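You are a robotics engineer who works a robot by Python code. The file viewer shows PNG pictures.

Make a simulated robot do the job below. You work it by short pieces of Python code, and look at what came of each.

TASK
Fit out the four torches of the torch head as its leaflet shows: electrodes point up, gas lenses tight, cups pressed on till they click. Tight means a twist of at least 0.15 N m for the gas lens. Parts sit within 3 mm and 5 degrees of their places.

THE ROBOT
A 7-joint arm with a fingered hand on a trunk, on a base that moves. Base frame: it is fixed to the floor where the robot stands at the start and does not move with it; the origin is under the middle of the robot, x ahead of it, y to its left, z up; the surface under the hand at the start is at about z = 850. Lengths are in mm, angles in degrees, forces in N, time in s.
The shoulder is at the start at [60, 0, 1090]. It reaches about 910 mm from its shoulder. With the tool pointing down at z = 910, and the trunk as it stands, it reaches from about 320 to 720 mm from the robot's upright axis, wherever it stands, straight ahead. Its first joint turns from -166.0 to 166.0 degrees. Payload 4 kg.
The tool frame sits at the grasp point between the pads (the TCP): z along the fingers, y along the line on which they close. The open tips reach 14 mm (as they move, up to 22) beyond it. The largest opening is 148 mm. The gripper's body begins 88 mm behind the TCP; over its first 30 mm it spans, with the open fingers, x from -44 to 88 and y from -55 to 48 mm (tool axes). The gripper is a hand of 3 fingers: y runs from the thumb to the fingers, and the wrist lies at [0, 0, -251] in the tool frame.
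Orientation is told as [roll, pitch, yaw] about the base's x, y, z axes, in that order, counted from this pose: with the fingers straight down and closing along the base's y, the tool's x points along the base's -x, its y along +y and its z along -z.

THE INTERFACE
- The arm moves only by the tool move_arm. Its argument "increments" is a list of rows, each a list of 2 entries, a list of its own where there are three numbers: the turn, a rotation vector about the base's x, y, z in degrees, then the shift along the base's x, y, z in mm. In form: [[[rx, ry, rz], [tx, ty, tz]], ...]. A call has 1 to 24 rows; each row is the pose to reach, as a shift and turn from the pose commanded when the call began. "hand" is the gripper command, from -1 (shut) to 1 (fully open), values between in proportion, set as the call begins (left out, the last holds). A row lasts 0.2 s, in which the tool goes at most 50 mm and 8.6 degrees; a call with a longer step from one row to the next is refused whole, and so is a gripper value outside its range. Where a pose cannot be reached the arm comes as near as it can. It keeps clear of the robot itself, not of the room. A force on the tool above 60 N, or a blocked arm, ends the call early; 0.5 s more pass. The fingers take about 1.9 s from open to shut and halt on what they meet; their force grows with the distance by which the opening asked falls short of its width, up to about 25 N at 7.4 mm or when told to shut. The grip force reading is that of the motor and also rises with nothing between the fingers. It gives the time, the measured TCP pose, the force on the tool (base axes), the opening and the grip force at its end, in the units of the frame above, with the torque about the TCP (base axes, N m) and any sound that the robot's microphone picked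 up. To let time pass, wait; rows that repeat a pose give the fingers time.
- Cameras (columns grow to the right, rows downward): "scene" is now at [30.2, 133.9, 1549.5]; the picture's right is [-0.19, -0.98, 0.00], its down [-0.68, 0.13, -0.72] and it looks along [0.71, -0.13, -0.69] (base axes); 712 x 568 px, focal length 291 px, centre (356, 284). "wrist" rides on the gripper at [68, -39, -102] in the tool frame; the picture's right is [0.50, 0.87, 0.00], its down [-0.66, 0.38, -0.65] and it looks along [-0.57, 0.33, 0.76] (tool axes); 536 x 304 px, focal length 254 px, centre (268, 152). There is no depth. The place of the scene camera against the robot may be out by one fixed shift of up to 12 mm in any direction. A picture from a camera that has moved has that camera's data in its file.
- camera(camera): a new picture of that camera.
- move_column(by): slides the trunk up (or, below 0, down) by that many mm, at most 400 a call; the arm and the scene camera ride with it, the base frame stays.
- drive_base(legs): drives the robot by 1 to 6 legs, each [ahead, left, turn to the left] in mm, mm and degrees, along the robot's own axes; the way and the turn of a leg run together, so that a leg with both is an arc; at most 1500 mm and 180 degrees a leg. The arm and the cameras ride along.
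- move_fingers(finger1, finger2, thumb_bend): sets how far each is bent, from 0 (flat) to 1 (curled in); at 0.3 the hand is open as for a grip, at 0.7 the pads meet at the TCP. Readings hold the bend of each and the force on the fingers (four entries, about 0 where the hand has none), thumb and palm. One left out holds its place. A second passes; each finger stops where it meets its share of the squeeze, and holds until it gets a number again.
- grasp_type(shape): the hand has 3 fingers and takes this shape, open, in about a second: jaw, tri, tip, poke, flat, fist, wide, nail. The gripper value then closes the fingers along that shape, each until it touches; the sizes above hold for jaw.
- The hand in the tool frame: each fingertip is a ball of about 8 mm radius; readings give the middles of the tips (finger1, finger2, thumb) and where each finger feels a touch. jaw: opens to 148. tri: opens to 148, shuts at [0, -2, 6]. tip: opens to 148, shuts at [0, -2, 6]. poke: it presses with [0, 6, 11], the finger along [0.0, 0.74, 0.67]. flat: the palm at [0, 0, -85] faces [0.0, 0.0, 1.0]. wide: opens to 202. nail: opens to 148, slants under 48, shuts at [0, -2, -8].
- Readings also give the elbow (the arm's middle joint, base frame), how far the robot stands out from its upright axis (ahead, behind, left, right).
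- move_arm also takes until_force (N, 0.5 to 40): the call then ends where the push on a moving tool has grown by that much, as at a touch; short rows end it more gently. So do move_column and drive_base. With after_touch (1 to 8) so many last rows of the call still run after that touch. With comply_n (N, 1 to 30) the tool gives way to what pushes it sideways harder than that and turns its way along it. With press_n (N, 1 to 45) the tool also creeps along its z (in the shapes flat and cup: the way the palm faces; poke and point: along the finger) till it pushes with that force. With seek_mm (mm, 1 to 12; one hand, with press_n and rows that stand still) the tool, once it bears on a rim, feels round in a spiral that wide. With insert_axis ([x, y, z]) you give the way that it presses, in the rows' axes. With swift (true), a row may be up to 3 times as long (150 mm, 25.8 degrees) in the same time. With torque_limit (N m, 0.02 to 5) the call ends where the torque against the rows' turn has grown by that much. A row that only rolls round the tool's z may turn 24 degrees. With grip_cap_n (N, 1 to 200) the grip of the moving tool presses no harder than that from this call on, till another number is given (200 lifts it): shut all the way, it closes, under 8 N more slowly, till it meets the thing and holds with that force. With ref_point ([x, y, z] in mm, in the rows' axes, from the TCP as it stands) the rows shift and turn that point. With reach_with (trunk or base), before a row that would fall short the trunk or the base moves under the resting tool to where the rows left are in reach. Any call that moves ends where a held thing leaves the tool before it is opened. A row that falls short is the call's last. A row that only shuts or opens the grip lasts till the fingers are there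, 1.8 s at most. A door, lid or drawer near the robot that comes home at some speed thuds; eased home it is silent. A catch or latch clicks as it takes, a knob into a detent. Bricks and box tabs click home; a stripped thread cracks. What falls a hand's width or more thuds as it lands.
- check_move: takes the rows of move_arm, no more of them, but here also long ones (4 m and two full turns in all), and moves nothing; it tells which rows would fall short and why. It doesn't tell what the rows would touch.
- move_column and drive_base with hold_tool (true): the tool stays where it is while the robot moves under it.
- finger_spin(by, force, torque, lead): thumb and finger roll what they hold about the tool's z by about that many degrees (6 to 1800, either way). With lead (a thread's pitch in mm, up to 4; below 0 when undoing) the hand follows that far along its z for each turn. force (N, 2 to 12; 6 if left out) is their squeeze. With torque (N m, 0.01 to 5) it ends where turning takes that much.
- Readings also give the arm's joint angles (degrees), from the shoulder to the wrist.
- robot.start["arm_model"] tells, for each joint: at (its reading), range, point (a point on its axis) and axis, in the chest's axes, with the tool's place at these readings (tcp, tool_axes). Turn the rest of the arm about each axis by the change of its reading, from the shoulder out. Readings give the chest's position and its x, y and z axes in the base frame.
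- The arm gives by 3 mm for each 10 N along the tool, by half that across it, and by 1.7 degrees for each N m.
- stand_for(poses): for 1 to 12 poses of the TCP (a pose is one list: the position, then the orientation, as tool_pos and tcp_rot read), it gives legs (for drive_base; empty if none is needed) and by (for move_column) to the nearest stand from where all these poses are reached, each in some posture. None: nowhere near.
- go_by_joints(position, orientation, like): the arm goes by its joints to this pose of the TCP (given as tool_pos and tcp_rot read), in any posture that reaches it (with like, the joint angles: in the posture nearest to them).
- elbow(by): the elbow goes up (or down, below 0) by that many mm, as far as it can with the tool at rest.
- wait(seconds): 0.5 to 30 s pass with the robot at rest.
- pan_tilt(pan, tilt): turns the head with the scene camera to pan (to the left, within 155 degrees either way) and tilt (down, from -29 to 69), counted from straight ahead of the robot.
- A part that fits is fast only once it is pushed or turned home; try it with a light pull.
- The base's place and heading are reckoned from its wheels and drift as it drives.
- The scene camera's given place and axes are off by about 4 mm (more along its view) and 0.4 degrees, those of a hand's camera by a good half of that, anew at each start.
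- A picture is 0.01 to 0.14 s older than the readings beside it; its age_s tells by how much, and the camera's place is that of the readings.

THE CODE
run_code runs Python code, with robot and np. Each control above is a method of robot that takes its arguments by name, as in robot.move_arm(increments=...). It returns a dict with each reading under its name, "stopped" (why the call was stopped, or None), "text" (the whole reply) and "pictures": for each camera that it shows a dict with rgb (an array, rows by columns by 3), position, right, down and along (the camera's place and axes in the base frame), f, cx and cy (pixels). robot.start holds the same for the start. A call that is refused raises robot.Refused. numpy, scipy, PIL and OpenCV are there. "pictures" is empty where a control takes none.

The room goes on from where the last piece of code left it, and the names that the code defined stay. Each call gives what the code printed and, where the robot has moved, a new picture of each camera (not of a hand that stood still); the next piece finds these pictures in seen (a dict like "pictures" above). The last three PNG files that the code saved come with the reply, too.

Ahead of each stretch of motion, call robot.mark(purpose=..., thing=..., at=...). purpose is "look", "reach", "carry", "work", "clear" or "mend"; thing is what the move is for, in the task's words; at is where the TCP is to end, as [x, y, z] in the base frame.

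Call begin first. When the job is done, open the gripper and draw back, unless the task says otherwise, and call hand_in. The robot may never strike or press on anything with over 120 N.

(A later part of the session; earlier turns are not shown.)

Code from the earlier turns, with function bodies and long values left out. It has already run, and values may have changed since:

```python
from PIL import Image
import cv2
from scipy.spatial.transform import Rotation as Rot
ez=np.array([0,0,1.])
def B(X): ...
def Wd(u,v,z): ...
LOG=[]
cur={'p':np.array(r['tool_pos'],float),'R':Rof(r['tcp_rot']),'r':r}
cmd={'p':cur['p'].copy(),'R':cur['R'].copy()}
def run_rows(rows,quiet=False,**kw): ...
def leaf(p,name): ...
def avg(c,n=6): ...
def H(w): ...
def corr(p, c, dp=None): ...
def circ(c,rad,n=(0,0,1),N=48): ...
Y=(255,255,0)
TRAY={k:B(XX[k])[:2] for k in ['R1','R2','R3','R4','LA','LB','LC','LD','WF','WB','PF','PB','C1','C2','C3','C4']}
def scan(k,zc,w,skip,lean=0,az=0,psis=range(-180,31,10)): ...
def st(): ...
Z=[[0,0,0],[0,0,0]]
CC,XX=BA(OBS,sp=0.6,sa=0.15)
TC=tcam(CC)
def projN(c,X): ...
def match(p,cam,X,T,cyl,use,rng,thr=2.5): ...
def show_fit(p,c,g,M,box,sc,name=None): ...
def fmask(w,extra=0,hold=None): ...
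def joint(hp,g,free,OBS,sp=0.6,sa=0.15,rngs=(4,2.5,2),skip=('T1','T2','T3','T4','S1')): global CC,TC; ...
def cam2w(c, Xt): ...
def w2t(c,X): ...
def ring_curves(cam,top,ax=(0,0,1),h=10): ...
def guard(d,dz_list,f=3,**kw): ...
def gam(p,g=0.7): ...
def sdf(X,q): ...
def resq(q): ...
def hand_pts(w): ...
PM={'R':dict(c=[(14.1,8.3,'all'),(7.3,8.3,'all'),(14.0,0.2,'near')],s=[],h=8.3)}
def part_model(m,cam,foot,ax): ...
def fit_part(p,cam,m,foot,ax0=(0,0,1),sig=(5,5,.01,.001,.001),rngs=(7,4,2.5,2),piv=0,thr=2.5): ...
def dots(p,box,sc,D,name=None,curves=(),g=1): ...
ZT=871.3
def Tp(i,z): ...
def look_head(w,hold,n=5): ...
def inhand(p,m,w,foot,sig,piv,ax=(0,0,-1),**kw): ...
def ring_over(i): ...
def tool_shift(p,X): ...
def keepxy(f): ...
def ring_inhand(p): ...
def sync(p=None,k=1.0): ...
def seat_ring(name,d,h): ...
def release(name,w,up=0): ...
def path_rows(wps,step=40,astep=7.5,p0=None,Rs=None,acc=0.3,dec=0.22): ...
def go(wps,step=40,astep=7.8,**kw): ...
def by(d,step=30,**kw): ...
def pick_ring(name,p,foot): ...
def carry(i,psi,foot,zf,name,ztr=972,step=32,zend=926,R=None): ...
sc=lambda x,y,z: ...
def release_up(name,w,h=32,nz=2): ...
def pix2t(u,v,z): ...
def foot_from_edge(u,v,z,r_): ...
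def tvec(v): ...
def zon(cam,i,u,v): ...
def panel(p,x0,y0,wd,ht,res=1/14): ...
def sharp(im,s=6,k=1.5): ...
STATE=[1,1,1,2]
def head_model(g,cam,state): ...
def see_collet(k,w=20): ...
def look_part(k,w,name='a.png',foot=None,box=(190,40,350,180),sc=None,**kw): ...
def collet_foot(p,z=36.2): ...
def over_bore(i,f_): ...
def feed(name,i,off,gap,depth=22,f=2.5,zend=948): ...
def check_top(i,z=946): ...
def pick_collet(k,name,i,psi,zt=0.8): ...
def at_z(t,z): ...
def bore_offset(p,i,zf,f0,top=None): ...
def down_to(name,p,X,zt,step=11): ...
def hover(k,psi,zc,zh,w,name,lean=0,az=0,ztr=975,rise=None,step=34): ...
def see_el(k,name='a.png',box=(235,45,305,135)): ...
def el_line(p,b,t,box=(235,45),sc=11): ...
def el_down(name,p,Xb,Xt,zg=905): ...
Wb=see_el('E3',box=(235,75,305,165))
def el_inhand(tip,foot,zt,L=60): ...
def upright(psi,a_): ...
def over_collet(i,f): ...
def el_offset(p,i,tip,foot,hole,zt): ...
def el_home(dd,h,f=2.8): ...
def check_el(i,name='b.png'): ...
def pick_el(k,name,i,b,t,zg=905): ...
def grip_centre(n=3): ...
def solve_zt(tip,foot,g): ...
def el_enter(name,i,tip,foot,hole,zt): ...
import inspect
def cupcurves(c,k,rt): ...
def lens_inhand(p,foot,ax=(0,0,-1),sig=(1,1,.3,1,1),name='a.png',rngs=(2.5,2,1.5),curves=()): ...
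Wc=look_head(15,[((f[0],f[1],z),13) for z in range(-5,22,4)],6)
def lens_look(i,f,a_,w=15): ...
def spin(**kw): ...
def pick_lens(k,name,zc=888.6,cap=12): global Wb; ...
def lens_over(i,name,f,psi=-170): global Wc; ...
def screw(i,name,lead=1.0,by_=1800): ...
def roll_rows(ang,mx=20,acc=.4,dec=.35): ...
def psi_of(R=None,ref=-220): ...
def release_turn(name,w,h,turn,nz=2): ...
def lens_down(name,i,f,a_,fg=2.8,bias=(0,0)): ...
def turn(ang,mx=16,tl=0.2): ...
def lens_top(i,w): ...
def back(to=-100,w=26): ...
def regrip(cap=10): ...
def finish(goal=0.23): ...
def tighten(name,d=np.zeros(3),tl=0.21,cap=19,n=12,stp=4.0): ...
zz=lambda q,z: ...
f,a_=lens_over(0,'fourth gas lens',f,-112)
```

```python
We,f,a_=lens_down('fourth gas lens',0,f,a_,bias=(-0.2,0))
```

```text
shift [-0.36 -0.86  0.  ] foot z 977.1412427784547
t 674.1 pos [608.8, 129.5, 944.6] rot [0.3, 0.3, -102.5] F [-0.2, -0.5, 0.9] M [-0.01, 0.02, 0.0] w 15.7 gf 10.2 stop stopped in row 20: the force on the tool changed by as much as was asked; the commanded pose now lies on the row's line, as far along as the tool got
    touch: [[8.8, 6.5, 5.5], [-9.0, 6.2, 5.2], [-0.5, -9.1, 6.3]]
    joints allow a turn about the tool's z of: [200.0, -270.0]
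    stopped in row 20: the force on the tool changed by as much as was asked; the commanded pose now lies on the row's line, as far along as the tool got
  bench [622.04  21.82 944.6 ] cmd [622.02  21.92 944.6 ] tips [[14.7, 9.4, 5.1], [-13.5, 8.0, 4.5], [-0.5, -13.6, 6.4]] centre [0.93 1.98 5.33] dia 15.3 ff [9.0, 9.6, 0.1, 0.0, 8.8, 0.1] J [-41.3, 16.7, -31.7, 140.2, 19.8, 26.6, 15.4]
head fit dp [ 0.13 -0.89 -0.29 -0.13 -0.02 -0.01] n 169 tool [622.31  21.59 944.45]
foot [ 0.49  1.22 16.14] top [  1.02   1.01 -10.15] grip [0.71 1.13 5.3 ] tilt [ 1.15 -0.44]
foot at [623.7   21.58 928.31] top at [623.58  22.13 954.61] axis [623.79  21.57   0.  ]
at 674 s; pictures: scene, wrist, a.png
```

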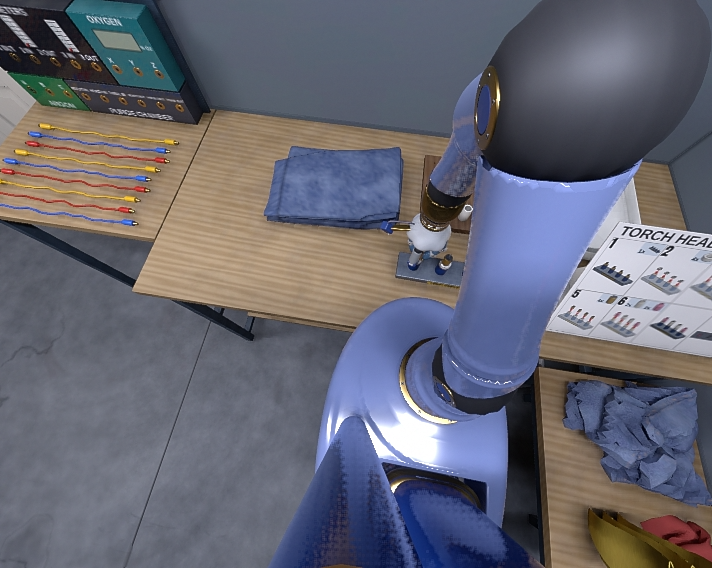

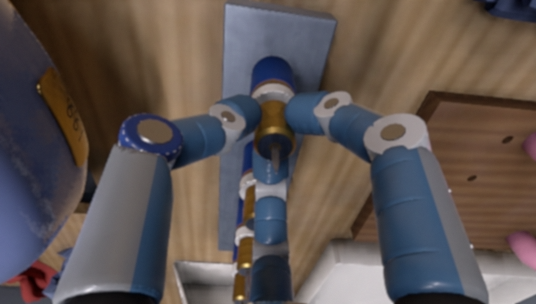

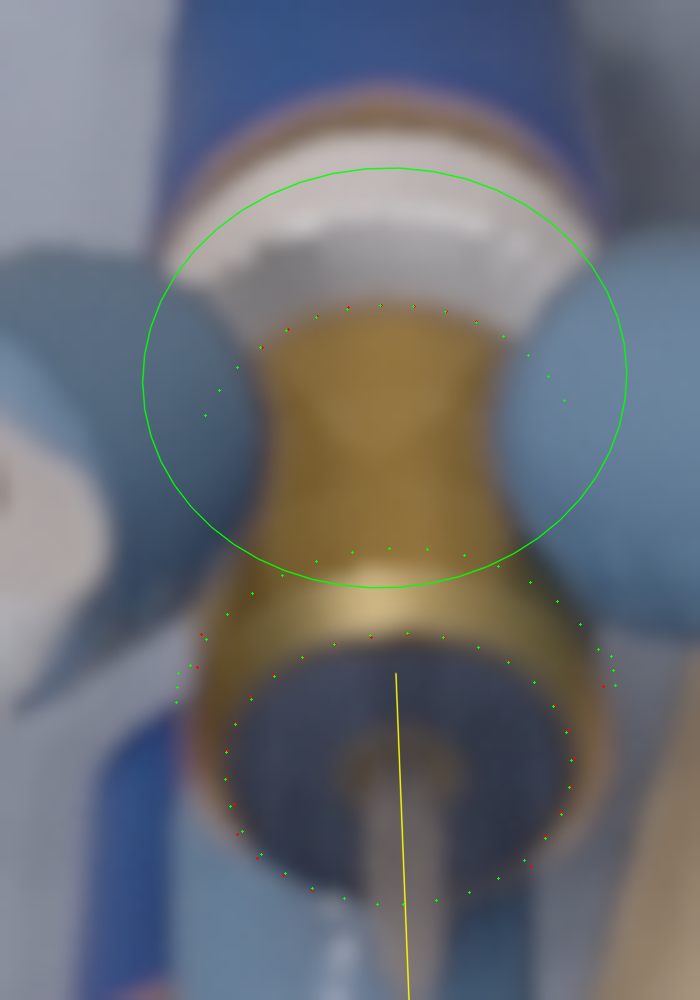

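```python
robot.mark(purpose="work",thing='fourth gas lens',at=(cmd['p']-[0,0,2]).tolist())
piv=cmd['R']@np.array([0.3,1.4,0]);ang=np.cumsum(np.r_[3.5,6.5,[8.4]*19,6,3]);zax=-(cmd['R']@ez)
rows=[[(-zax*a).tolist(),(piv-Rot.from_rotvec(-zax*a,degrees=True).apply(piv)-[0,0,a/360]).tolist()] for a in ang]
r=run_rows(rows,torque_limit=0.2);tot=ang[-1];st();assert r['stopped'] is None
def back(to=-100,w=26,d=np.zeros(3)):
    ang=to-psi_of();rows=[[[0,0,0],d.tolist()]]+[[a,d.tolist()] for a,b in roll_rows(ang,22,acc=.35,dec=.4)]
    r=run_rows(rows,hand=H(w),quiet=True);assert r['stopped'] is None,r['stopped'];return r
back(-100,26,cmd['R']@np.array([0.3,1.6,0]));st()
p=lens_top(0,24);print('axis in tool',w2t(p['cam'],Tp(0,954)))
```

```text
t 679.4 pos [611.0, 128.6, 943.6] rot [-0.2, 0.2, 78.8] F [3.7, -2.5, -0.6] M [-0.03, -0.02, 0.01] w 15.9 gf 11.7 stop None
    touch: [[7.6, 6.7, 4.8], [-9.1, 5.5, 5.5], [0.0, -8.4, 5.1]]
    joints allow a turn about the tool's z of: [20.0, -360.0]
  bench [624.05  20.55 943.6 ] cmd [624.85  21.46 944.1 ] tips [[13.3, 9.3, 4.9], [-13.4, 7.6, 4.5], [-0.5, -13.6, 6.4]] centre [0.39 1.47 5.27] dia 14.2 ff [10.2, 11.2, 0.0, 0.0, 11.1, 0.0] J [-74.1, 36.4, -71.5, 139.6, 56.0, 42.4, 160.3]
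  bench [622.22  22.29 943.6 ] cmd [623.24  21.74 944.1 ] tips [[17.6, 9.1, 5.3], [-18.2, 9.8, 6.1], [0.4, -20.9, 6.6]] centre [-0.49 -0.46  6.  ] dia 24.9 ff [0.0, 0.0, 0.1, 0.0, 0.0, 0.0] J [-36.7, 16.1, -26.3, 140.1, 16.3, 25.9, 6.6]
head fit dp [ 1.32 -1.27  0.42 -0.11 -0.06 -0.  ] n 177 tool [623.32  22.96 944.91]
axis in tool [-1.3   0.78 -9.08]
at 682 s; pictures: scene, wrist, a.png
```

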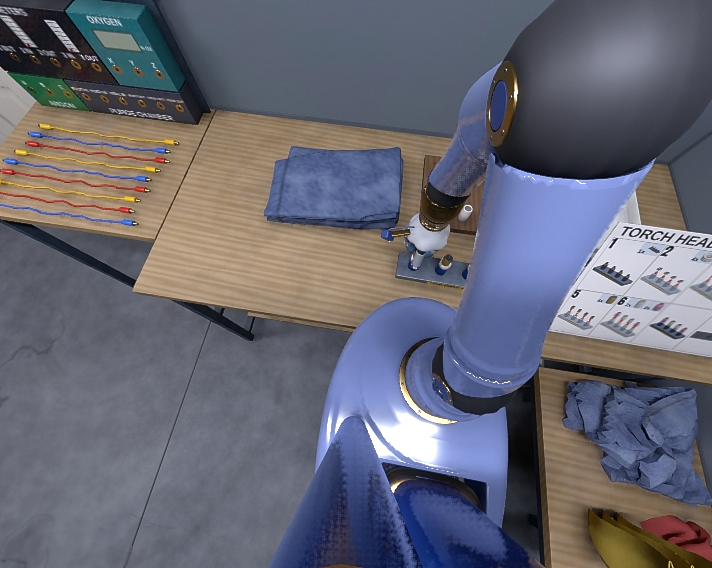

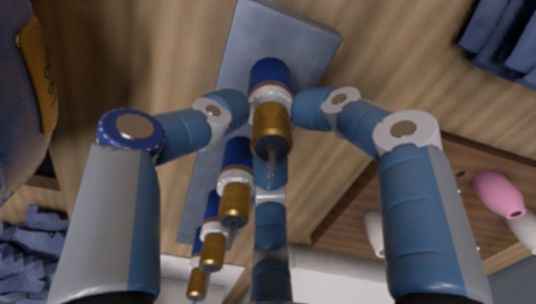

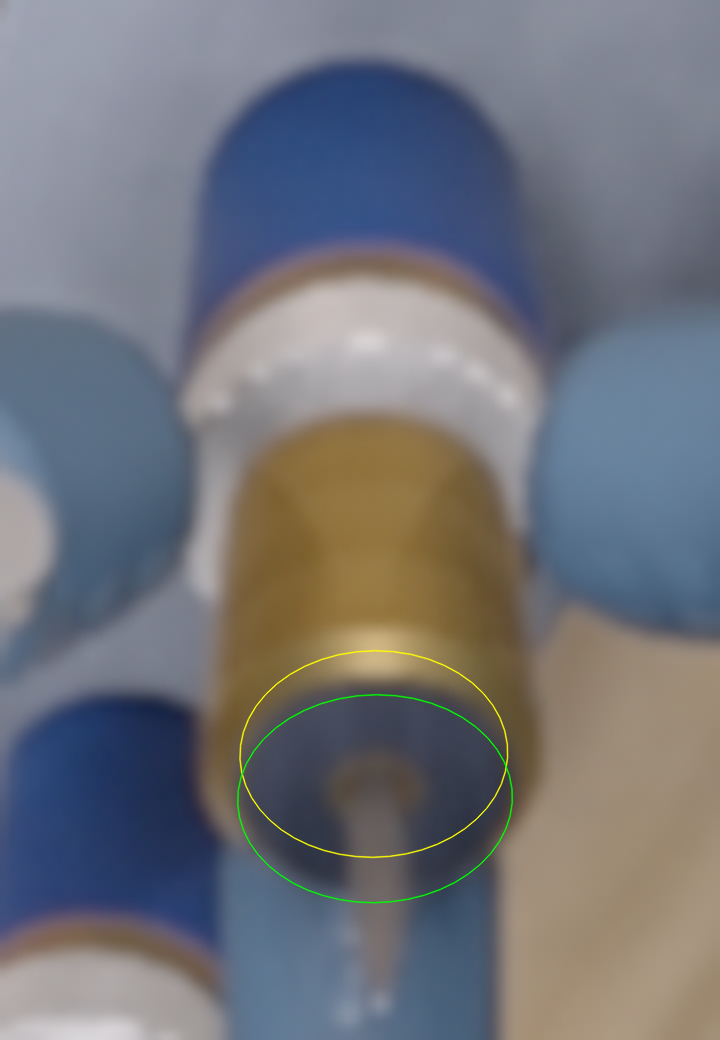

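```python
d=cmd['R']@np.array([-0.6,0.5,0])
for k in range(7):
    if k: back()
    dd_=d if k==0 else np.array([0,0,-0.25])
    r=run_rows([[[0,0,0],dd_.tolist()]],hand=-1,grip_cap_n=10,quiet=True);assert r['finger_force']>3
    p0_=psi_of();r=turn(183,tl=0.14);tot+=p0_-psi_of()
    if r['stopped'] or np.linalg.norm(r['contact_force'])>10: break
print('total',tot)
back(-150,29);st();p=lens_top(0,28);ax_=w2t(p['cam'],Tp(0,950.8));print('axis in tool',ax_)
```

```text
turn psi -283.6 pos [623.38  21.38 943.4 ] F [3.3, -0.4, -0.7] M [-0.02, -0.02, 0.02] w 17.7 t 686.5 stop None
turn psi -283.3 pos [624.19  21.94 942.7 ] F [2.3, -2.6, -0.6] M [0.01, -0.01, 0.05] w 15.4 t 694.3 stop None
turn psi -283.8 pos [624.37  21.81 943.2 ] F [2.5, -2.1, -0.3] M [-0.01, -0.02, 0.0] w 16.4 t 702.0 stop None
turn psi -283.7 pos [623.8   22.01 943.4 ] F [3.5, 1.9, 0.6] M [0.02, -0.02, 0.0] w 15.0 t 710.4 stop None
turn psi -283.7 pos [624.14  22.77 940.9 ] F [1.1, -1.1, 0.9] M [0.01, 0.0, 0.03] w 16.1 t 718.6 stop None
turn psi -283.9 pos [623.76  21.82 941.2 ] F [3.1, -2.5, 0.0] M [-0.04, -0.01, 0.04] w 16.3 t 726.9 stop None
turn psi -283.5 pos [623.95  22.29 941.8 ] F [3.2, -0.2, 0.5] M [0.01, -0.05, 0.05] w 14.8 t 735.2 stop None
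total 1459.5999999999995
  bench [622.52  22.85 942.4 ] cmd [623.63  21.07 942.6 ] tips [[20.3, 11.6, 6.2], [-18.6, 11.3, 6.6], [-0.6, -23.3, 5.9]] centre [ 0.94 -0.52  6.23] dia 29.7 ff [0.1, 0.1, 0.0, 0.0, 0.0, 0.0] J [-49.5, 18.9, -40.6, 139.9, 26.6, 27.9, 46.9]
head fit dp [ 0.62  0.29  1.26  0.13 -0.35  0.11] n 151 tool [623.6   22.66 944.99]
axis in tool [-0.33  1.07 -5.8 ]
at 738 s; pictures: scene, wrist, a.png
```

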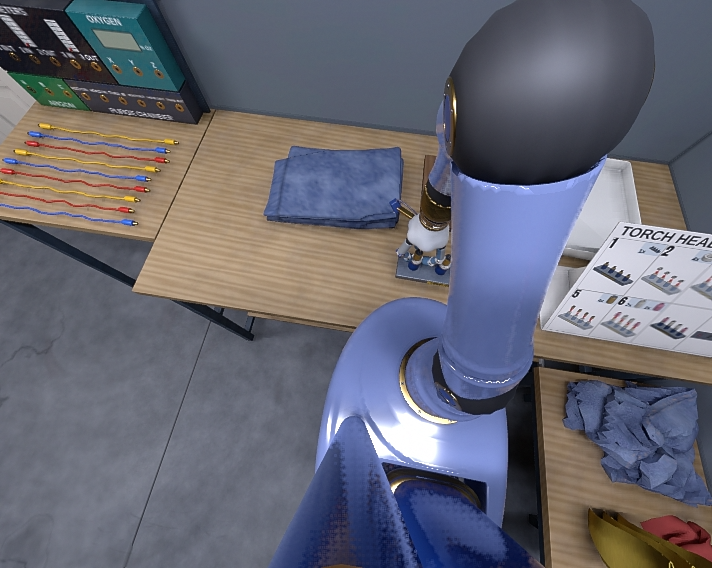

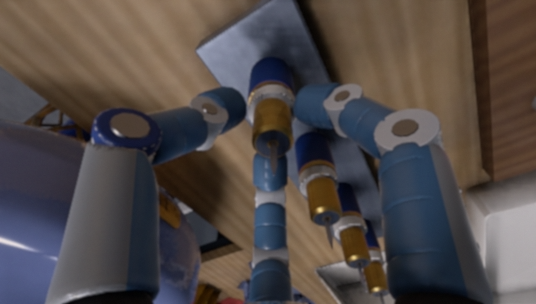

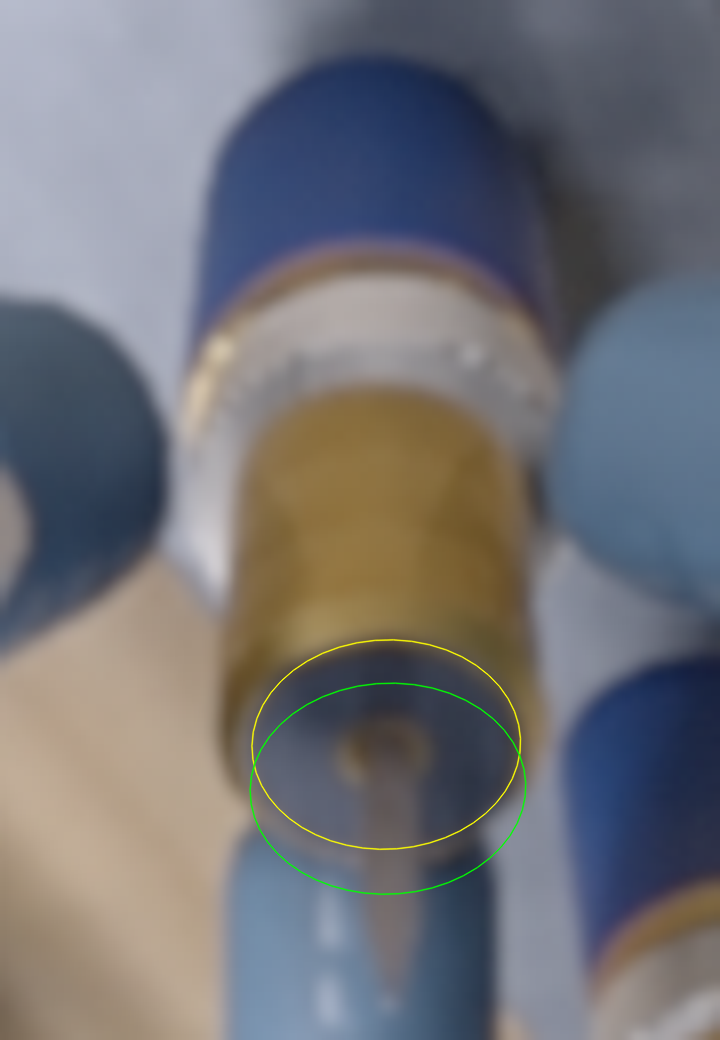

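```python
r=tighten('fourth gas lens',cmd['R']@np.array([-0.2,0.6,0]),n=24,stp=4.5)
```

```text
before M [-0.03, 0.0, 0.02] gf 19.5 turned 68.49825468581207 M [0.01, 0.04, 0.21] F [0.6, -0.8, 0.3] stopped in row 16: the torque grew by the amount asked; the commanded pose is now the measured one tips [[12.9, 5.5, 5.7], [-13.2, 8.6, 6.3], [0.8, -14.2, 5.5]] [19.9, 22.9, 0.0, 0.0, 14.3, 0.0]
  bench [624.34  21.61 941.8 ] cmd [623.76  20.45 942.6 ] tips [[20.8, 12.1, 6.2], [-20.4, 11.3, 5.8], [1.1, -23.0, 4.3]] centre [0.42 0.46 5.43] dia 30.9 ff [0.0, 0.1, 0.0, 0.1, 0.0, 0.0] J [-62.6, 24.7, -55.9, 140.0, 40.7, 31.6, 102.0]
at 746 s; pictures: scene, wrist
```

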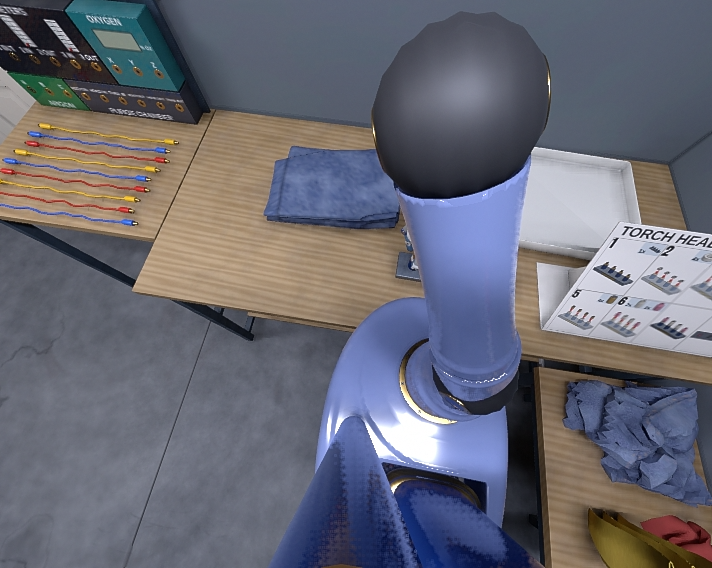

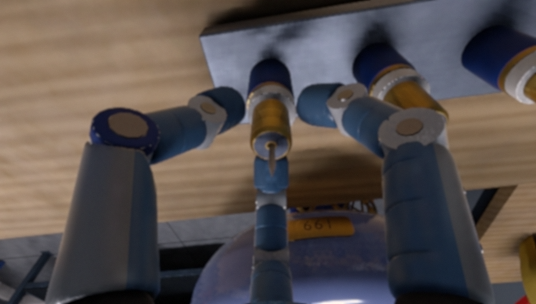

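```python
STATE[0]=4;print(STATE,TRAY)
for k in ('PF','WF','WB','PB'): scan(k,892,38,[],psis=range(-230,-140,10))
im=np.hstack([np.array(Image.open(x).convert('RGB')) for x in ()]) if False else None
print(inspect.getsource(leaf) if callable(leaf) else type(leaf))
```

```text
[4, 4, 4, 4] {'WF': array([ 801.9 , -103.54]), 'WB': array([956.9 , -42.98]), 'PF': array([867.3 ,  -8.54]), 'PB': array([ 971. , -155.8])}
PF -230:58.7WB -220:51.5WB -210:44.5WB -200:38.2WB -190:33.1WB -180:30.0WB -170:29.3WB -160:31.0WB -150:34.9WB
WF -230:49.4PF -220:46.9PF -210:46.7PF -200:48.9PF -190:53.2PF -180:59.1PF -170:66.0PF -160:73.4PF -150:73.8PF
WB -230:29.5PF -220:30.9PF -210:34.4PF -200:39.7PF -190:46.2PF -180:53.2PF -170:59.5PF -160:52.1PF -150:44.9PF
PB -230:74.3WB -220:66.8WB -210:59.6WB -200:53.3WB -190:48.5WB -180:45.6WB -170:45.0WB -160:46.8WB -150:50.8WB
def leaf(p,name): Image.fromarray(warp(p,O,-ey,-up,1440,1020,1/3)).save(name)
at 746 s; pictures: none, as the robot has not moved
```

```python
PM['P']=dict(c=[(13.5,0.2,'near'),(7.6,43.2,'all'),(4.2,43.2,'all')],s=[(13.5,1,26)],h=43.2)
PM['W']=dict(c=[(13.5,0.2,'near'),(12,43.2,'all'),(9,43.2,'all')],s=[(13.5,1,26)],h=43.2)
cmd['p']=cur['p'].copy()+[0,0,.8]
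release_up('fourth gas lens',38,h=50,nz=0)
hover('PF',-205,892,950,38,'first pink cup',lean=0.01,rise=0,ztr=1000,step=28)
Wa,fa=look_part('PF',38,box=(205,35,335,165))
```

```text
t 750.6 pos [855.3, 142.7, 948.4] rot [0.2, -0.2, 164.8] F [0.5, -0.1, 0.8] M [0.01, 0.01, 0.01] w 39.4 gf 0.0 stop None
    joints allow a turn about the tool's z of: [90.0, -330.0]
  bench [867.09  -7.99 948.4 ] cmd [867.48  -8.62 950.  ] tips [[24.0, 14.6, 6.5], [-23.0, 14.0, 5.8], [-0.1, -26.6, 4.7]] centre [0.67 0.6  5.67] dia 38.4 ff [0.0, 0.0, 0.1, 0.0, 0.1, 0.0] J [-31.8, 52.4, -45.5, 85.5, 40.7, 59.7, 91.6]
PF foot [868.61  -7.11 871.3 ] top [868.61  -7.11 914.5 ] map [867.3   -8.54] top in tool [ 0.87 -0.56 35.35] tool by camera [867.69  -7.15 949.86]
at 751 s; pictures: scene, wrist, a.png
```

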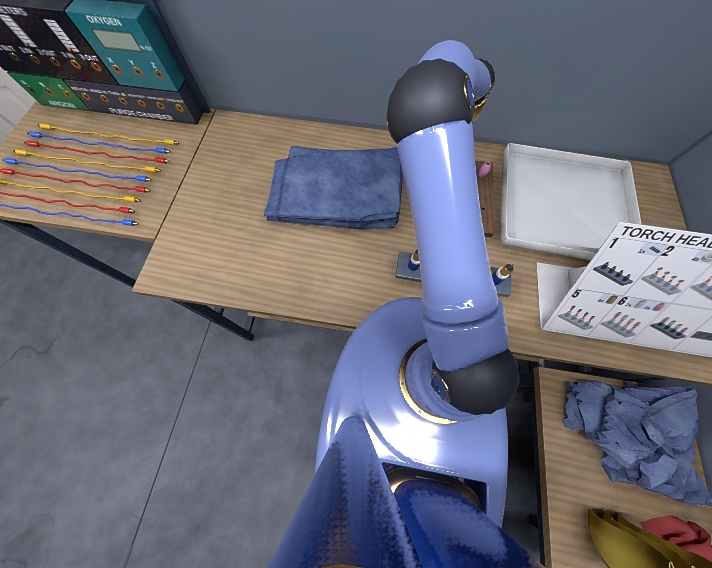

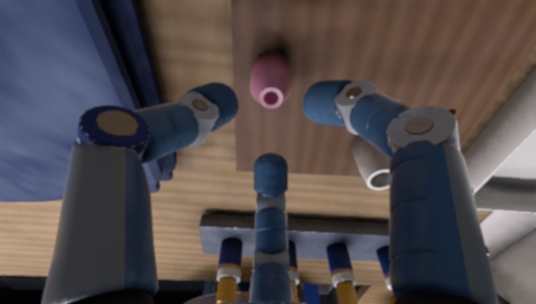

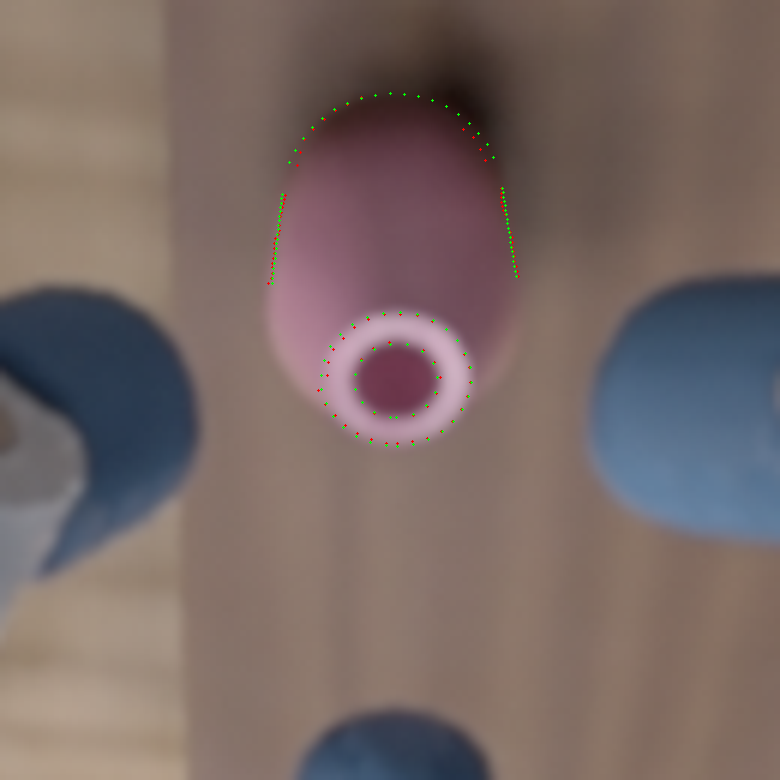

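```python
HC=43.2
PM['Ph']=dict(c=[(13.5,0.2,'near'),(7.6,HC,'all'),(4.3,HC,'all')],s=[],h=HC)
PM['Wh']=dict(c=[(13.5,0.2,'near'),(12,HC,'all'),(9,HC,'all')],s=[],h=HC)
def cup_inhand(p,k,foot,ax=(0,0,-1),sig=(1,1,.3,1,1),name='a.png',rngs=(3,2,1.5),curves=(),w=21):
    foot=np.array(foot,float);ax=np.array(ax,float)
    q=dict(p);q['mask']=fmask(w,-2.0);cv2.fillPoly(q['mask'],[np.round(projN(TC,circ(foot+ax*HC,PM[k[0]+'h']['c'][1][0]+1.5))).astype(np.int32)],0)
    f,a_,D=fit_part(q,TC,PM[k[0]+'h'],foot,ax,sig=sig,piv=21,rngs=rngs,thr=1.8)
    if name: dots(p,(225,60,315,190),8,[D],name,curves,g=.6)
    print('foot',f,'top',f+a_*HC,'grip',f+a_*(f[2]-5.3),'tilt',np.degrees(a_[:2]));return f,a_,D
def pick_cup(k,name,zc=892.5,cap=14):
    global Wb
    X=Wa['top']-[0,0,22];zcam=cam2w(Wa['cam'],[0,0,0])[2];zest=(zcam+cur['p'][2]+cmd['p'][2])/3
    d=tool_shift(Wa,X);h=zest-(zc+5.5)
    robot.mark(purpose="reach",thing=name,at=(cmd['p']+d-[0,0,h]).tolist())
    go([(cmd['p']+d-[0,0,8],cmd['R']),(cmd['p']+d-[0,0,h],cmd['R'])],step=14);st()
    r=run_rows([Z]*2,hand=-1,grip_cap_n=cap);st();assert r['finger_force']>4 and r['grip_width']>17
    Wb=avg('wrist',4);zr=(cur['p'][2]+cam2w(corr(Wb,CC),[0,0,0])[2]+cmd['p'][2])/3;TRAY.pop(k)
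    g=grip_centre(1);ax=cmd['R'].T@ez;print('foot z in tool by readings',zr-ZT,'touch centre',g)
    f0=np.array([g[0],g[1],5.3])-ax*(zr-ZT-5.3)
    return cup_inhand(Wb,k,f0,ax,sig=(1,1,.5,.3,.3))[:2]
f,a_=pick_cup('PF','first pink cup')
```

```text
t 752.3 pos [856.7, 143.1, 897.8] rot [0.2, -0.2, 164.8] F [0.6, -0.2, -0.1] M [0.0, -0.01, -0.01] w 39.4 gf 0.0 stop None
    joints allow a turn about the tool's z of: [90.0, -330.0]
  bench [868.53  -7.84 897.8 ] cmd [868.75  -8.51 898.58] tips [[24.0, 14.6, 6.5], [-23.0, 14.0, 5.8], [-0.1, -26.6, 4.7]] centre [0.67 0.6  5.67] dia 38.4 ff [0.0, 0.0, 0.1, 0.0, 0.0, 0.0] J [-29.8, 57.1, -42.1, 85.4, 43.4, 54.8, 90.1]
t 753.7 pos [856.7, 143.0, 898.0] rot [0.2, -0.2, 164.8] F [-0.6, 0.0, -0.2] M [0.04, -0.02, -0.02] w 22.5 gf 10.1 stop None
    mean force: [-0.09, 0.2, 0.22]
    touch: [[12.7, 6.5, 5.9], [-11.0, 7.3, 5.5], [0.5, -12.6, 5.9]]
    joints allow a turn about the tool's z of: [90.0, -330.0]
  bench [868.52  -7.94 898.  ] cmd [868.75  -8.51 898.58] tips [[15.9, 10.1, 5.9], [-16.8, 9.1, 5.3], [-0.2, -19.5, 6.2]] centre [-0.15 -0.35  5.8 ] dia 22.3 ff [8.9, 8.8, 0.0, 0.0, 9.2, 0.1] J [-29.8, 57.1, -42.2, 85.5, 43.4, 54.8, 90.1]
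foot z in tool by readings 27.1072692274073 touch centre [0.73 0.4  5.77]
foot [-0.01 -0.07 28.08] top [ -0.16  -0.05 -15.12] grip [-0.09 -0.06  5.3 ] tilt [-0.19  0.03]
at 754 s; pictures: scene, wrist, a.png
```

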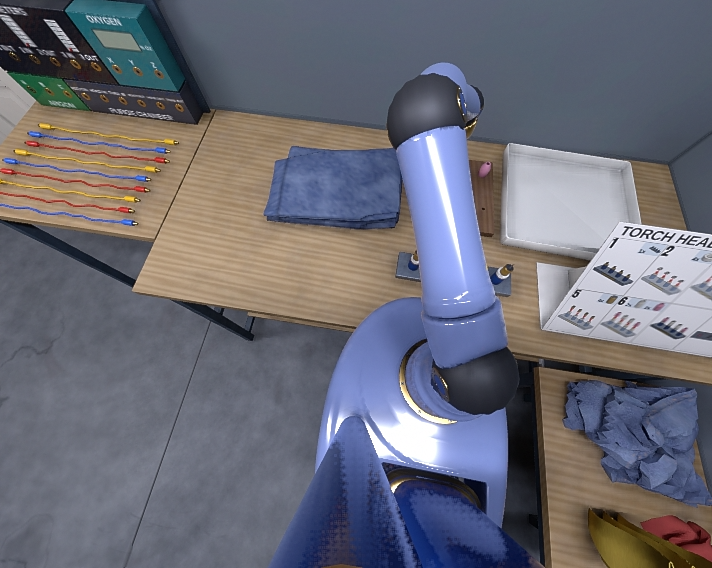

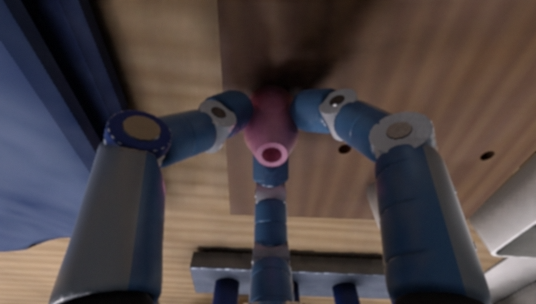

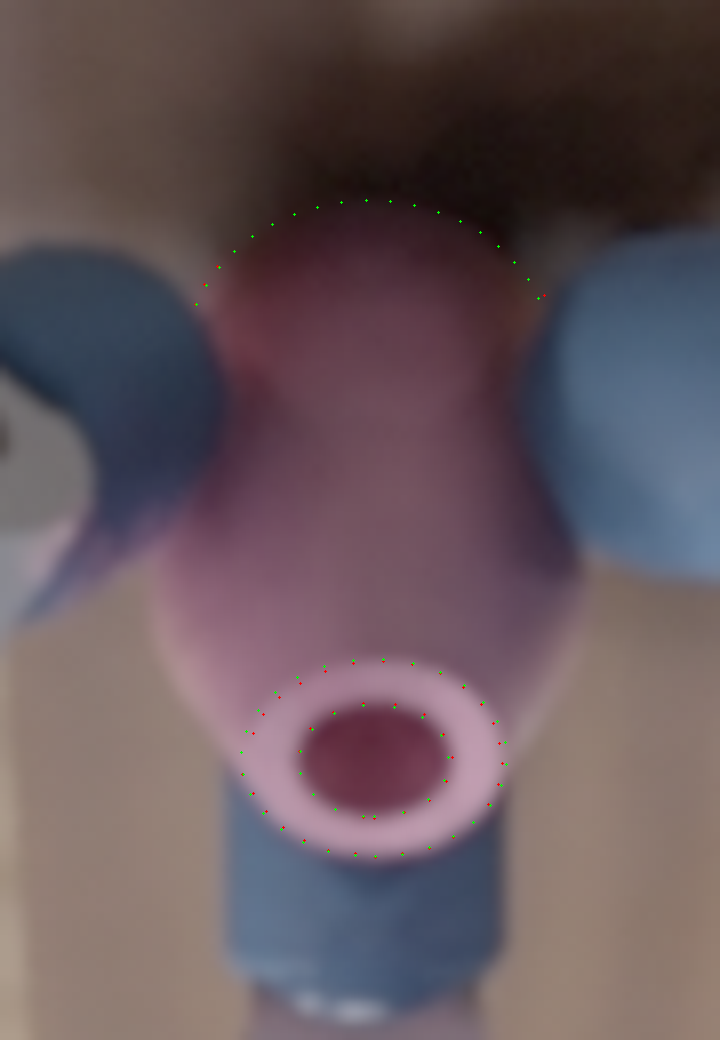

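```python
def cup_hold(f): return [((f[0],f[1],z),15.5) for z in range(-12,30,4)]
def cup_over(i,k,name,f,psi=-195):
    global Wc
    carry(i,psi,f,978,name,ztr=1014,zend=952,step=28)
    Wc=look_head(21,cup_hold(f),6)
    f2,a2,D=cup_inhand(Wc,k,f,curves=[(Wc['cam'],circ(Tp(i,950.8),8.2),Y),(Wc['cam'],circ(Tp(i,924.5),10.7),Y)])
    print('lens top in tool',w2t(Wc['cam'],Tp(i,950.8)),'by readings',w2t(corr(Wc,CC),Tp(i,950.8)))
    dots(Wc,(0,0,536,190),2,[Wc['D']],'b.png');return f2,a2
f,a_=cup_over(0,'P','first pink cup',f)
```

```text
t 757.2 pos [611.4, 129.5, 1005.5] rot [0.1, -0.3, 174.8] F [-0.1, -0.2, 0.1] M [-0.02, 0.02, 0.03] w 23.6 gf 10.1 stop None
    touch: [[13.3, 6.0, 5.4], [-9.5, 5.9, 6.1], [0.4, -14.0, 5.8]]
    joints allow a turn about the tool's z of: [120.0, -280.0]
  bench [ 624.6    21.36 1005.5 ] cmd [ 623.78   21.5  1006.08] tips [[16.6, 10.3, 5.3], [-14.7, 9.7, 6.4], [-0.2, -19.5, 6.2]] centre [ 1.15 -0.63  5.97] dia 21.8 ff [9.1, 8.2, 0.0, 0.0, 9.1, 0.1] J [-73.6, 11.0, -65.6, 136.6, 15.5, 40.2, 101.7]
head fit dp [-1.66 -0.89  1.03  0.09 -0.19  0.1 ] n 247 tool [ 623.59   21.59 1006.95]
foot [ 0.02 -0.36 28.78] top [ -0.74  -0.26 -14.41] grip [-0.4  -0.31  5.3 ] tilt [-1.01  0.14]
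lens top in tool [ 0.37 -0.23 56.15] by readings [-1.03  0.72 55.14]
at 757 s; pictures: scene, wrist, a.png, b.png
```

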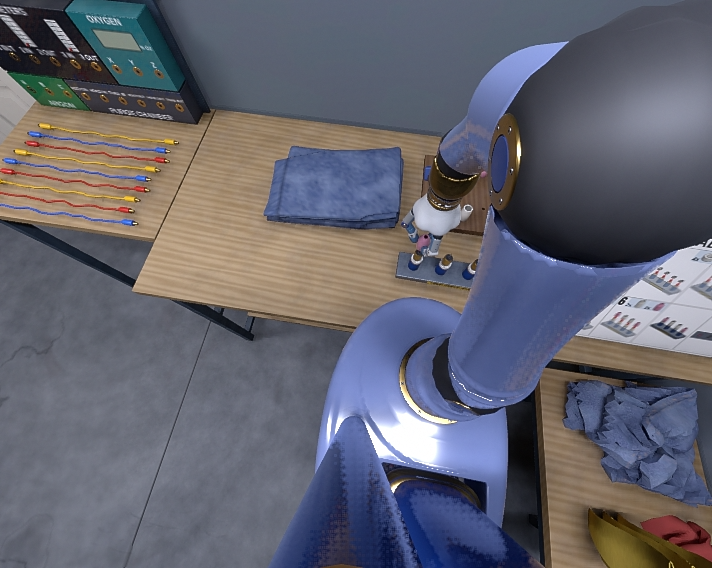

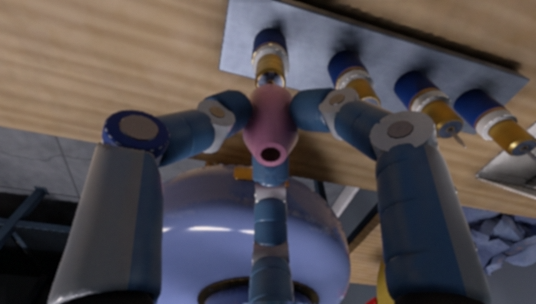

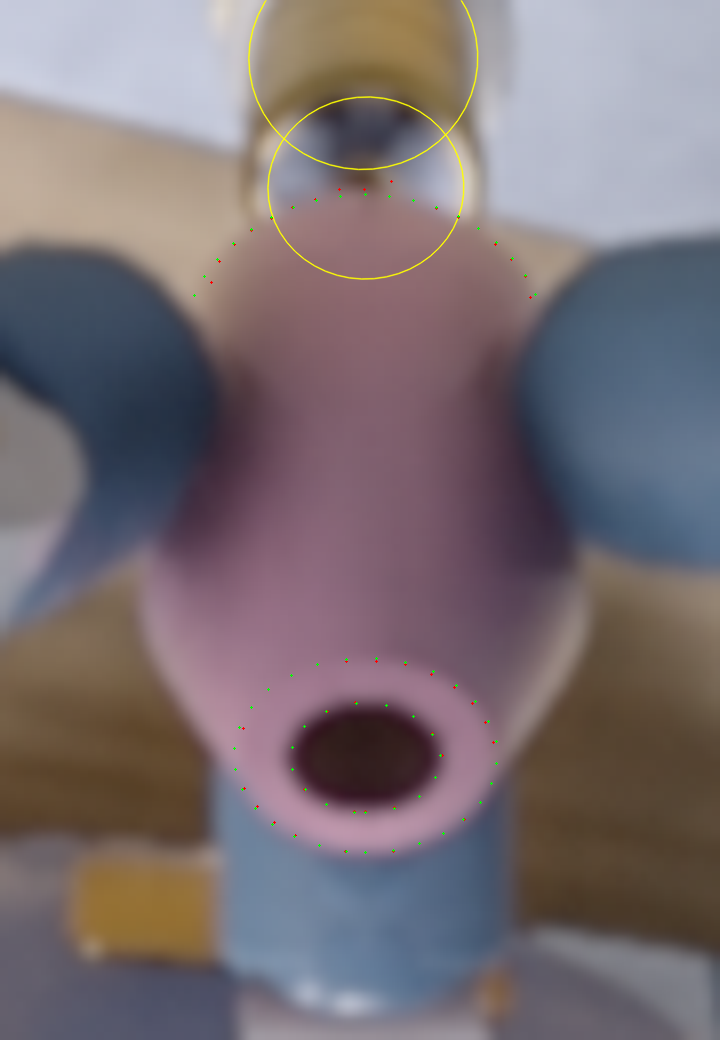

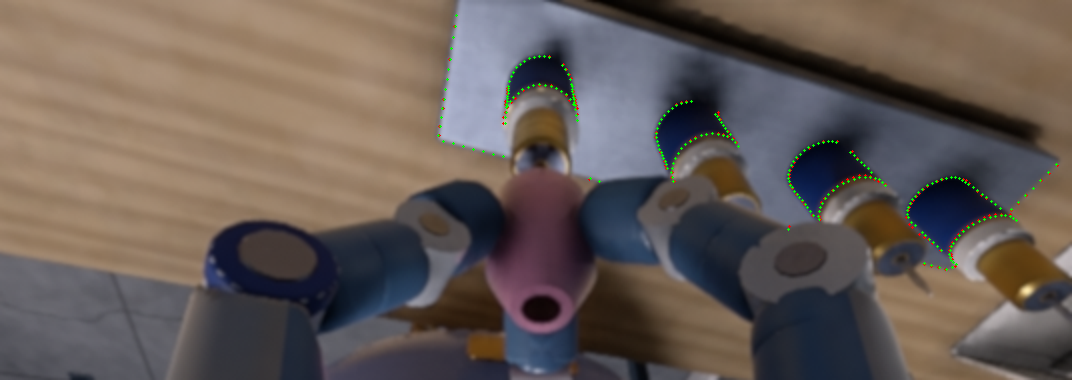

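```python
def cup_look(i,k,f,a_,w=21):
    p=look_head(w,cup_hold(f),6);c=p['cam']
    f2,a2,D=cup_inhand(p,k,f,a_,curves=[(c,[Tp(i,946),Tp(i,972)],Y),(c,circ(Tp(i,924.3),13.5),Y)],w=w)
    fw=cam2w(c,f2);tw=cam2w(c,f2+a2*HC);print('foot at',B(fw),'top at',B(tw),'axis',B(Tp(i,0)),'top z on axis',on_axis(c,tw,i));return p,f2,a2
def on_axis(c,X,i):
    o=c['position'];v=X-o;t=((Tp(i,0)-o)[:2]@v[:2])/(v[:2]@v[:2]);return (o+t*v)[2]
def cup_down(name,i,k,f,a_,fg=3.5,bias=(-0.3,0)):
    c=Wc['cam'];mid=f+a_*8
    d=Tp(i,960)-cam2w(c,mid)+Wd(*bias,0);d[2]=0;zf=cam2w(c,f)[2];print('shift',B(d),'foot z',zf)
    robot.mark(purpose="carry",thing=name,at=(cmd['p']+d-[0,0,zf-926]).tolist())
    zs=[974,969,964,959,954.5,952,950,948,946,943,939,935,932,930,928.5,927,925.5,924,922.5,921]
    r=guard(d,[zf-z for z in zs],fg);st()
    return cup_look(i,k,f,a_)
We,f,a_=cup_down('first pink cup',0,'P',f,a_)
```

```text
shift [ 0.   -0.33  0.  ] foot z 978.1699697597783
t 761.5 pos [610.3, 129.3, 950.1] rot [0.1, -0.3, 174.8] F [0.2, -0.3, 1.4] M [-0.02, 0.01, 0.02] w 23.5 gf 10.2 stop None
    touch: [[13.2, 6.1, 5.2], [-9.8, 4.9, 6.2], [0.4, -13.8, 5.4]]
    joints allow a turn about the tool's z of: [120.0, -350.0]
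  bench [623.48  21.36 950.1 ] cmd [623.78  21.17 948.91] tips [[16.6, 10.3, 5.3], [-14.7, 9.7, 6.4], [0.6, -19.0, 4.9]] centre [ 1.15 -0.28  5.53] dia 21.5 ff [9.5, 8.1, 0.0, 0.0, 9.6, 0.0] J [-58.7, 21.1, -51.5, 139.3, 32.2, 31.7, 86.2]
head fit dp [-0.11 -0.44 -0.21  0.12 -0.06  0.11] n 157 tool [623.33  21.22 950.99]
foot [ 0.96 -0.11 28.48] top [ -0.73  -0.28 -14.68] grip [ 0.05 -0.2   5.32] tilt [-2.25 -0.22]
foot at [624.09  21.   922.5 ] top at [622.79  21.71 965.68] axis [623.79  21.57   0.  ] top z on axis 966.6958565329979
at 762 s; pictures: scene, wrist, a.png
```

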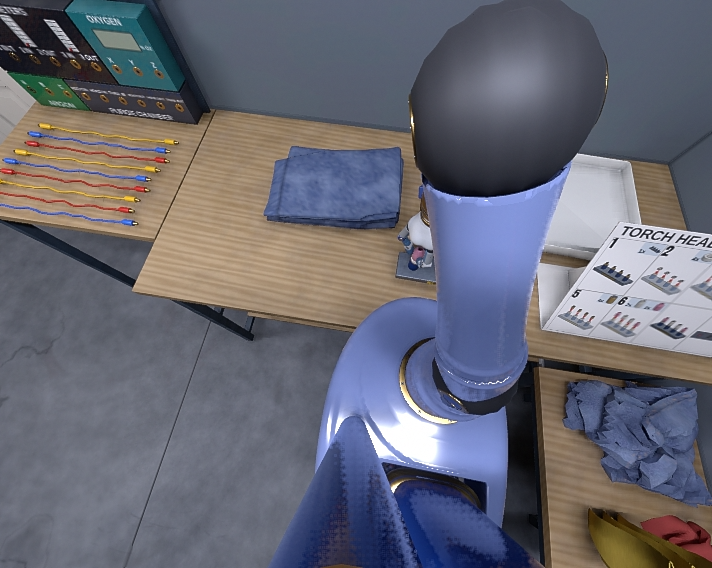

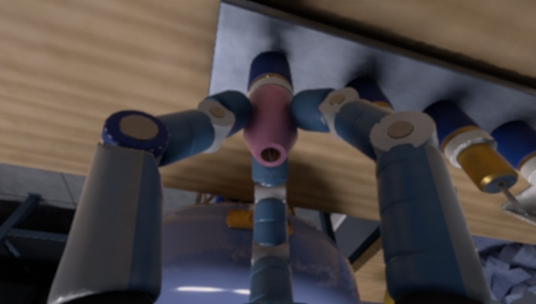

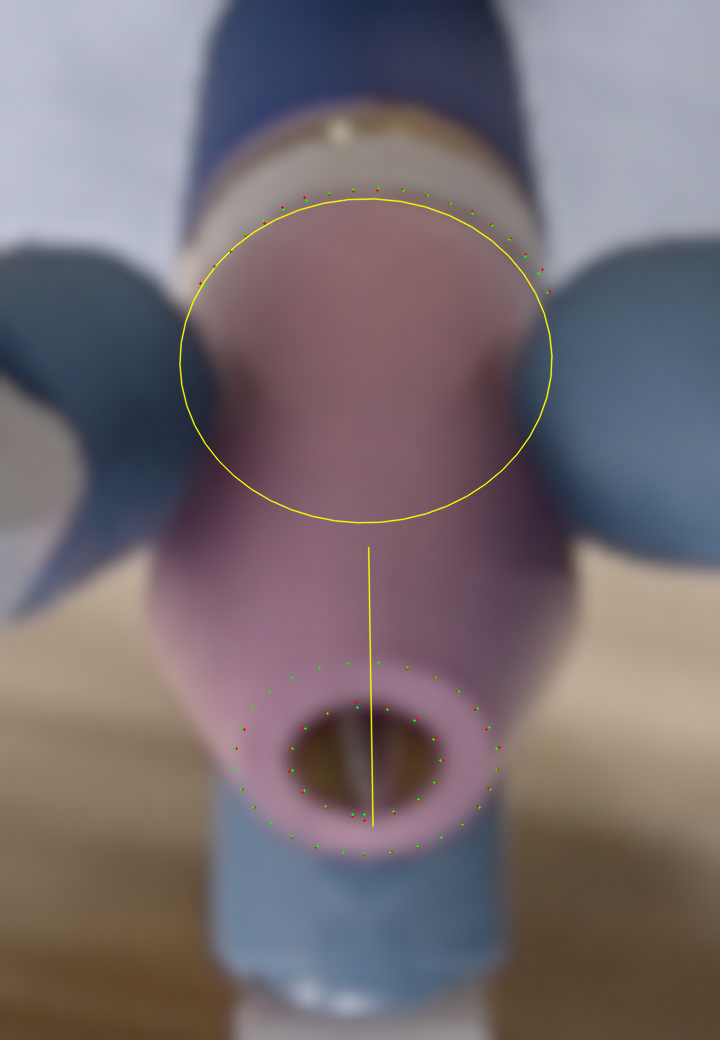

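```python
robot.mark(purpose="work",thing='first pink cup',at=(cmd['p']-[0,0,4]).tolist())
r=guard(np.zeros(3),[0,0.5]+list(np.arange(1.5,13,1.0)),18,hand=-1,grip_cap_n=20);st()
print([l for l in r['text'].split('\n') if 'sound' in l or 'hear' in l or 'click' in l],r.keys())
We,f,a_=cup_look(0,'P',f,a_)
```

```text
t 764.2 pos [609.6, 130.1, 946.6] rot [0.2, -0.4, 174.9] F [-1.8, -1.2, 4.2] M [0.03, 0.02, 0.04] w 24.4 gf 20.2 stop stopped in row 11: the force on the tool changed by as much as was asked; the commanded pose now lies on the row's line, as far along as the tool got
    touch: [[12.4, 7.5, 4.7], [-10.2, 5.7, 4.8], [1.2, -14.5, 5.0]]
    joints allow a turn about the tool's z of: [120.0, -350.0]
    heard: snap
    stopped in row 11: the force on the tool changed by as much as was asked; the commanded pose now lies on the row's line, as far along as the tool got
  bench [622.93  22.27 946.6 ] cmd [623.78  21.17 946.6 ] tips [[16.0, 10.3, 4.3], [-13.6, 8.0, 4.6], [0.7, -17.6, 5.5]] centre [ 1.92 -0.12  4.8 ] dia 19.0 ff [19.5, 20.4, 0.0, 0.0, 19.4, 0.0] J [-58.1, 21.4, -50.8, 139.4, 32.8, 31.4, 85.6]
['heard: snap'] dict_keys(['stopped', 'text', 'time', 'tool_pos', 'tcp_rot', 'contact_force', 'moment', 'grip_width', 'finger_force', 'shape', 'bend', 'finger forces', 'fingertips', 'touch', 'joint angles', 'elbow', "joints allow a turn about the tool's z of", 'trunk travel left (down, up)', 'robot x, y, heading', 'stands out', 'chest position', 'chest axes', 'head pan, tilt', 'heard', 'stopped in row 11', 'pictures'])
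head fit dp [-0.46 -1.5   1.27  0.   -0.04  0.14] n 151 tool [622.66  21.18 948.91]
foot [ 1.31 -0.05 27.09] top [ -0.31  -0.14 -16.08] grip [ 0.5  -0.1   5.32] tilt [-2.14 -0.12]
foot at [623.77  20.86 921.82] top at [622.5   21.41 965.  ] axis [623.79  21.57   0.  ] top z on axis 966.394998961761
at 764 s; pictures: scene, wrist, a.png
```

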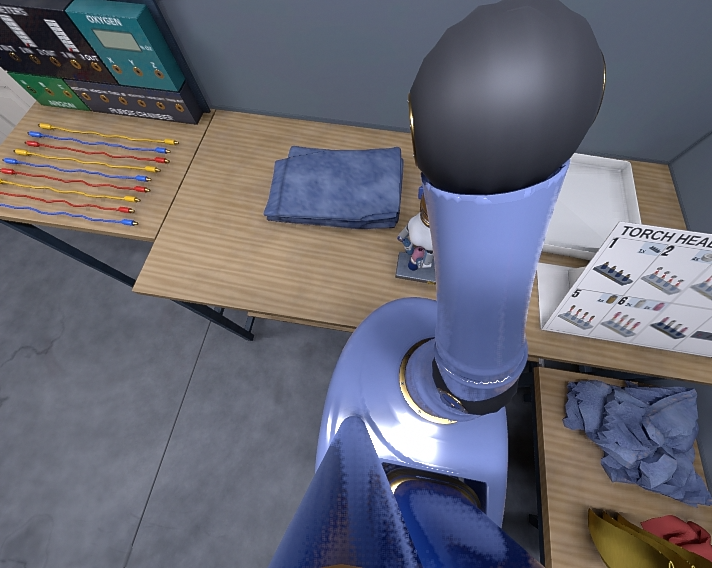

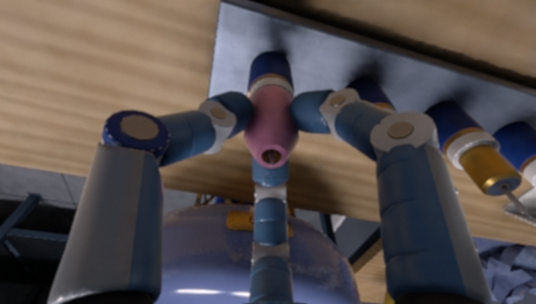

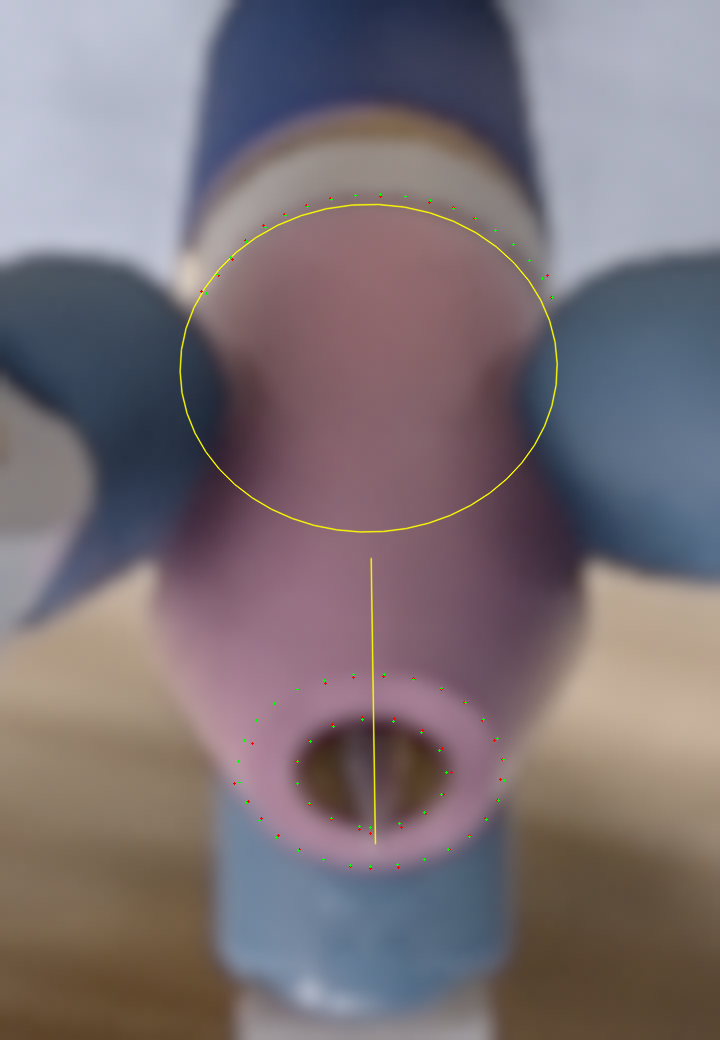

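```python
def pull(f_=2.5):
    f0=LOG[-1]['contact_force'][2];z0=cur['p'][2]
    r=guard(np.zeros(3),[-x for x in np.arange(0.8,8.1,0.8)],max(3,f0+f_));st();print('pull from',f0,'to',r['contact_force'],'dz',cur['p'][2]-z0,r.get('heard'));return r
r=pull()
We,f,a_=cup_look(0,'P',f,a_)
```

```text
t 765.7 pos [609.5, 130.0, 947.1] rot [0.2, -0.3, 174.6] F [-0.4, -0.7, -1.1] M [0.01, 0.02, -0.01] w 24.4 gf 20.4 stop stopped in row 5: the force on the tool changed by as much as was asked; the commanded pose now lies on the row's line, as far along as the tool got
    touch: [[11.4, 6.8, 4.3], [-10.4, 6.0, 5.3], [1.4, -13.4, 5.0]]
    joints allow a turn about the tool's z of: [120.0, -350.0]
    stopped in row 5: the force on the tool changed by as much as was asked; the commanded pose now lies on the row's line, as far along as the tool got
  bench [622.81  22.19 947.1 ] cmd [623.78  21.17 947.1 ] tips [[16.0, 10.3, 4.3], [-13.6, 8.0, 4.6], [-0.2, -18.4, 5.5]] centre [ 1.97 -0.7   4.8 ] dia 19.7 ff [18.6, 18.2, 0.0, 0.1, 18.8, 0.0] J [-58.3, 21.2, -51.0, 139.5, 32.6, 31.4, 85.7]
pull from 4.2 to [-0.4, -0.7, -1.1] dz 0.5 None
head fit dp [-0.45 -1.45  1.35  0.03 -0.05  0.14] n 157 tool [622.5   21.05 949.45]
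foot [ 1.59 -0.19 27.17] top [  0.13  -0.47 -16.  ] grip [ 0.85 -0.33  5.31] tilt [-1.94 -0.37]
foot at [623.94  20.8  922.27] top at [622.84  21.48 965.45] axis [623.79  21.57   0.  ] top z on axis 966.4907389837696
at 766 s; pictures: scene, wrist, a.png
```

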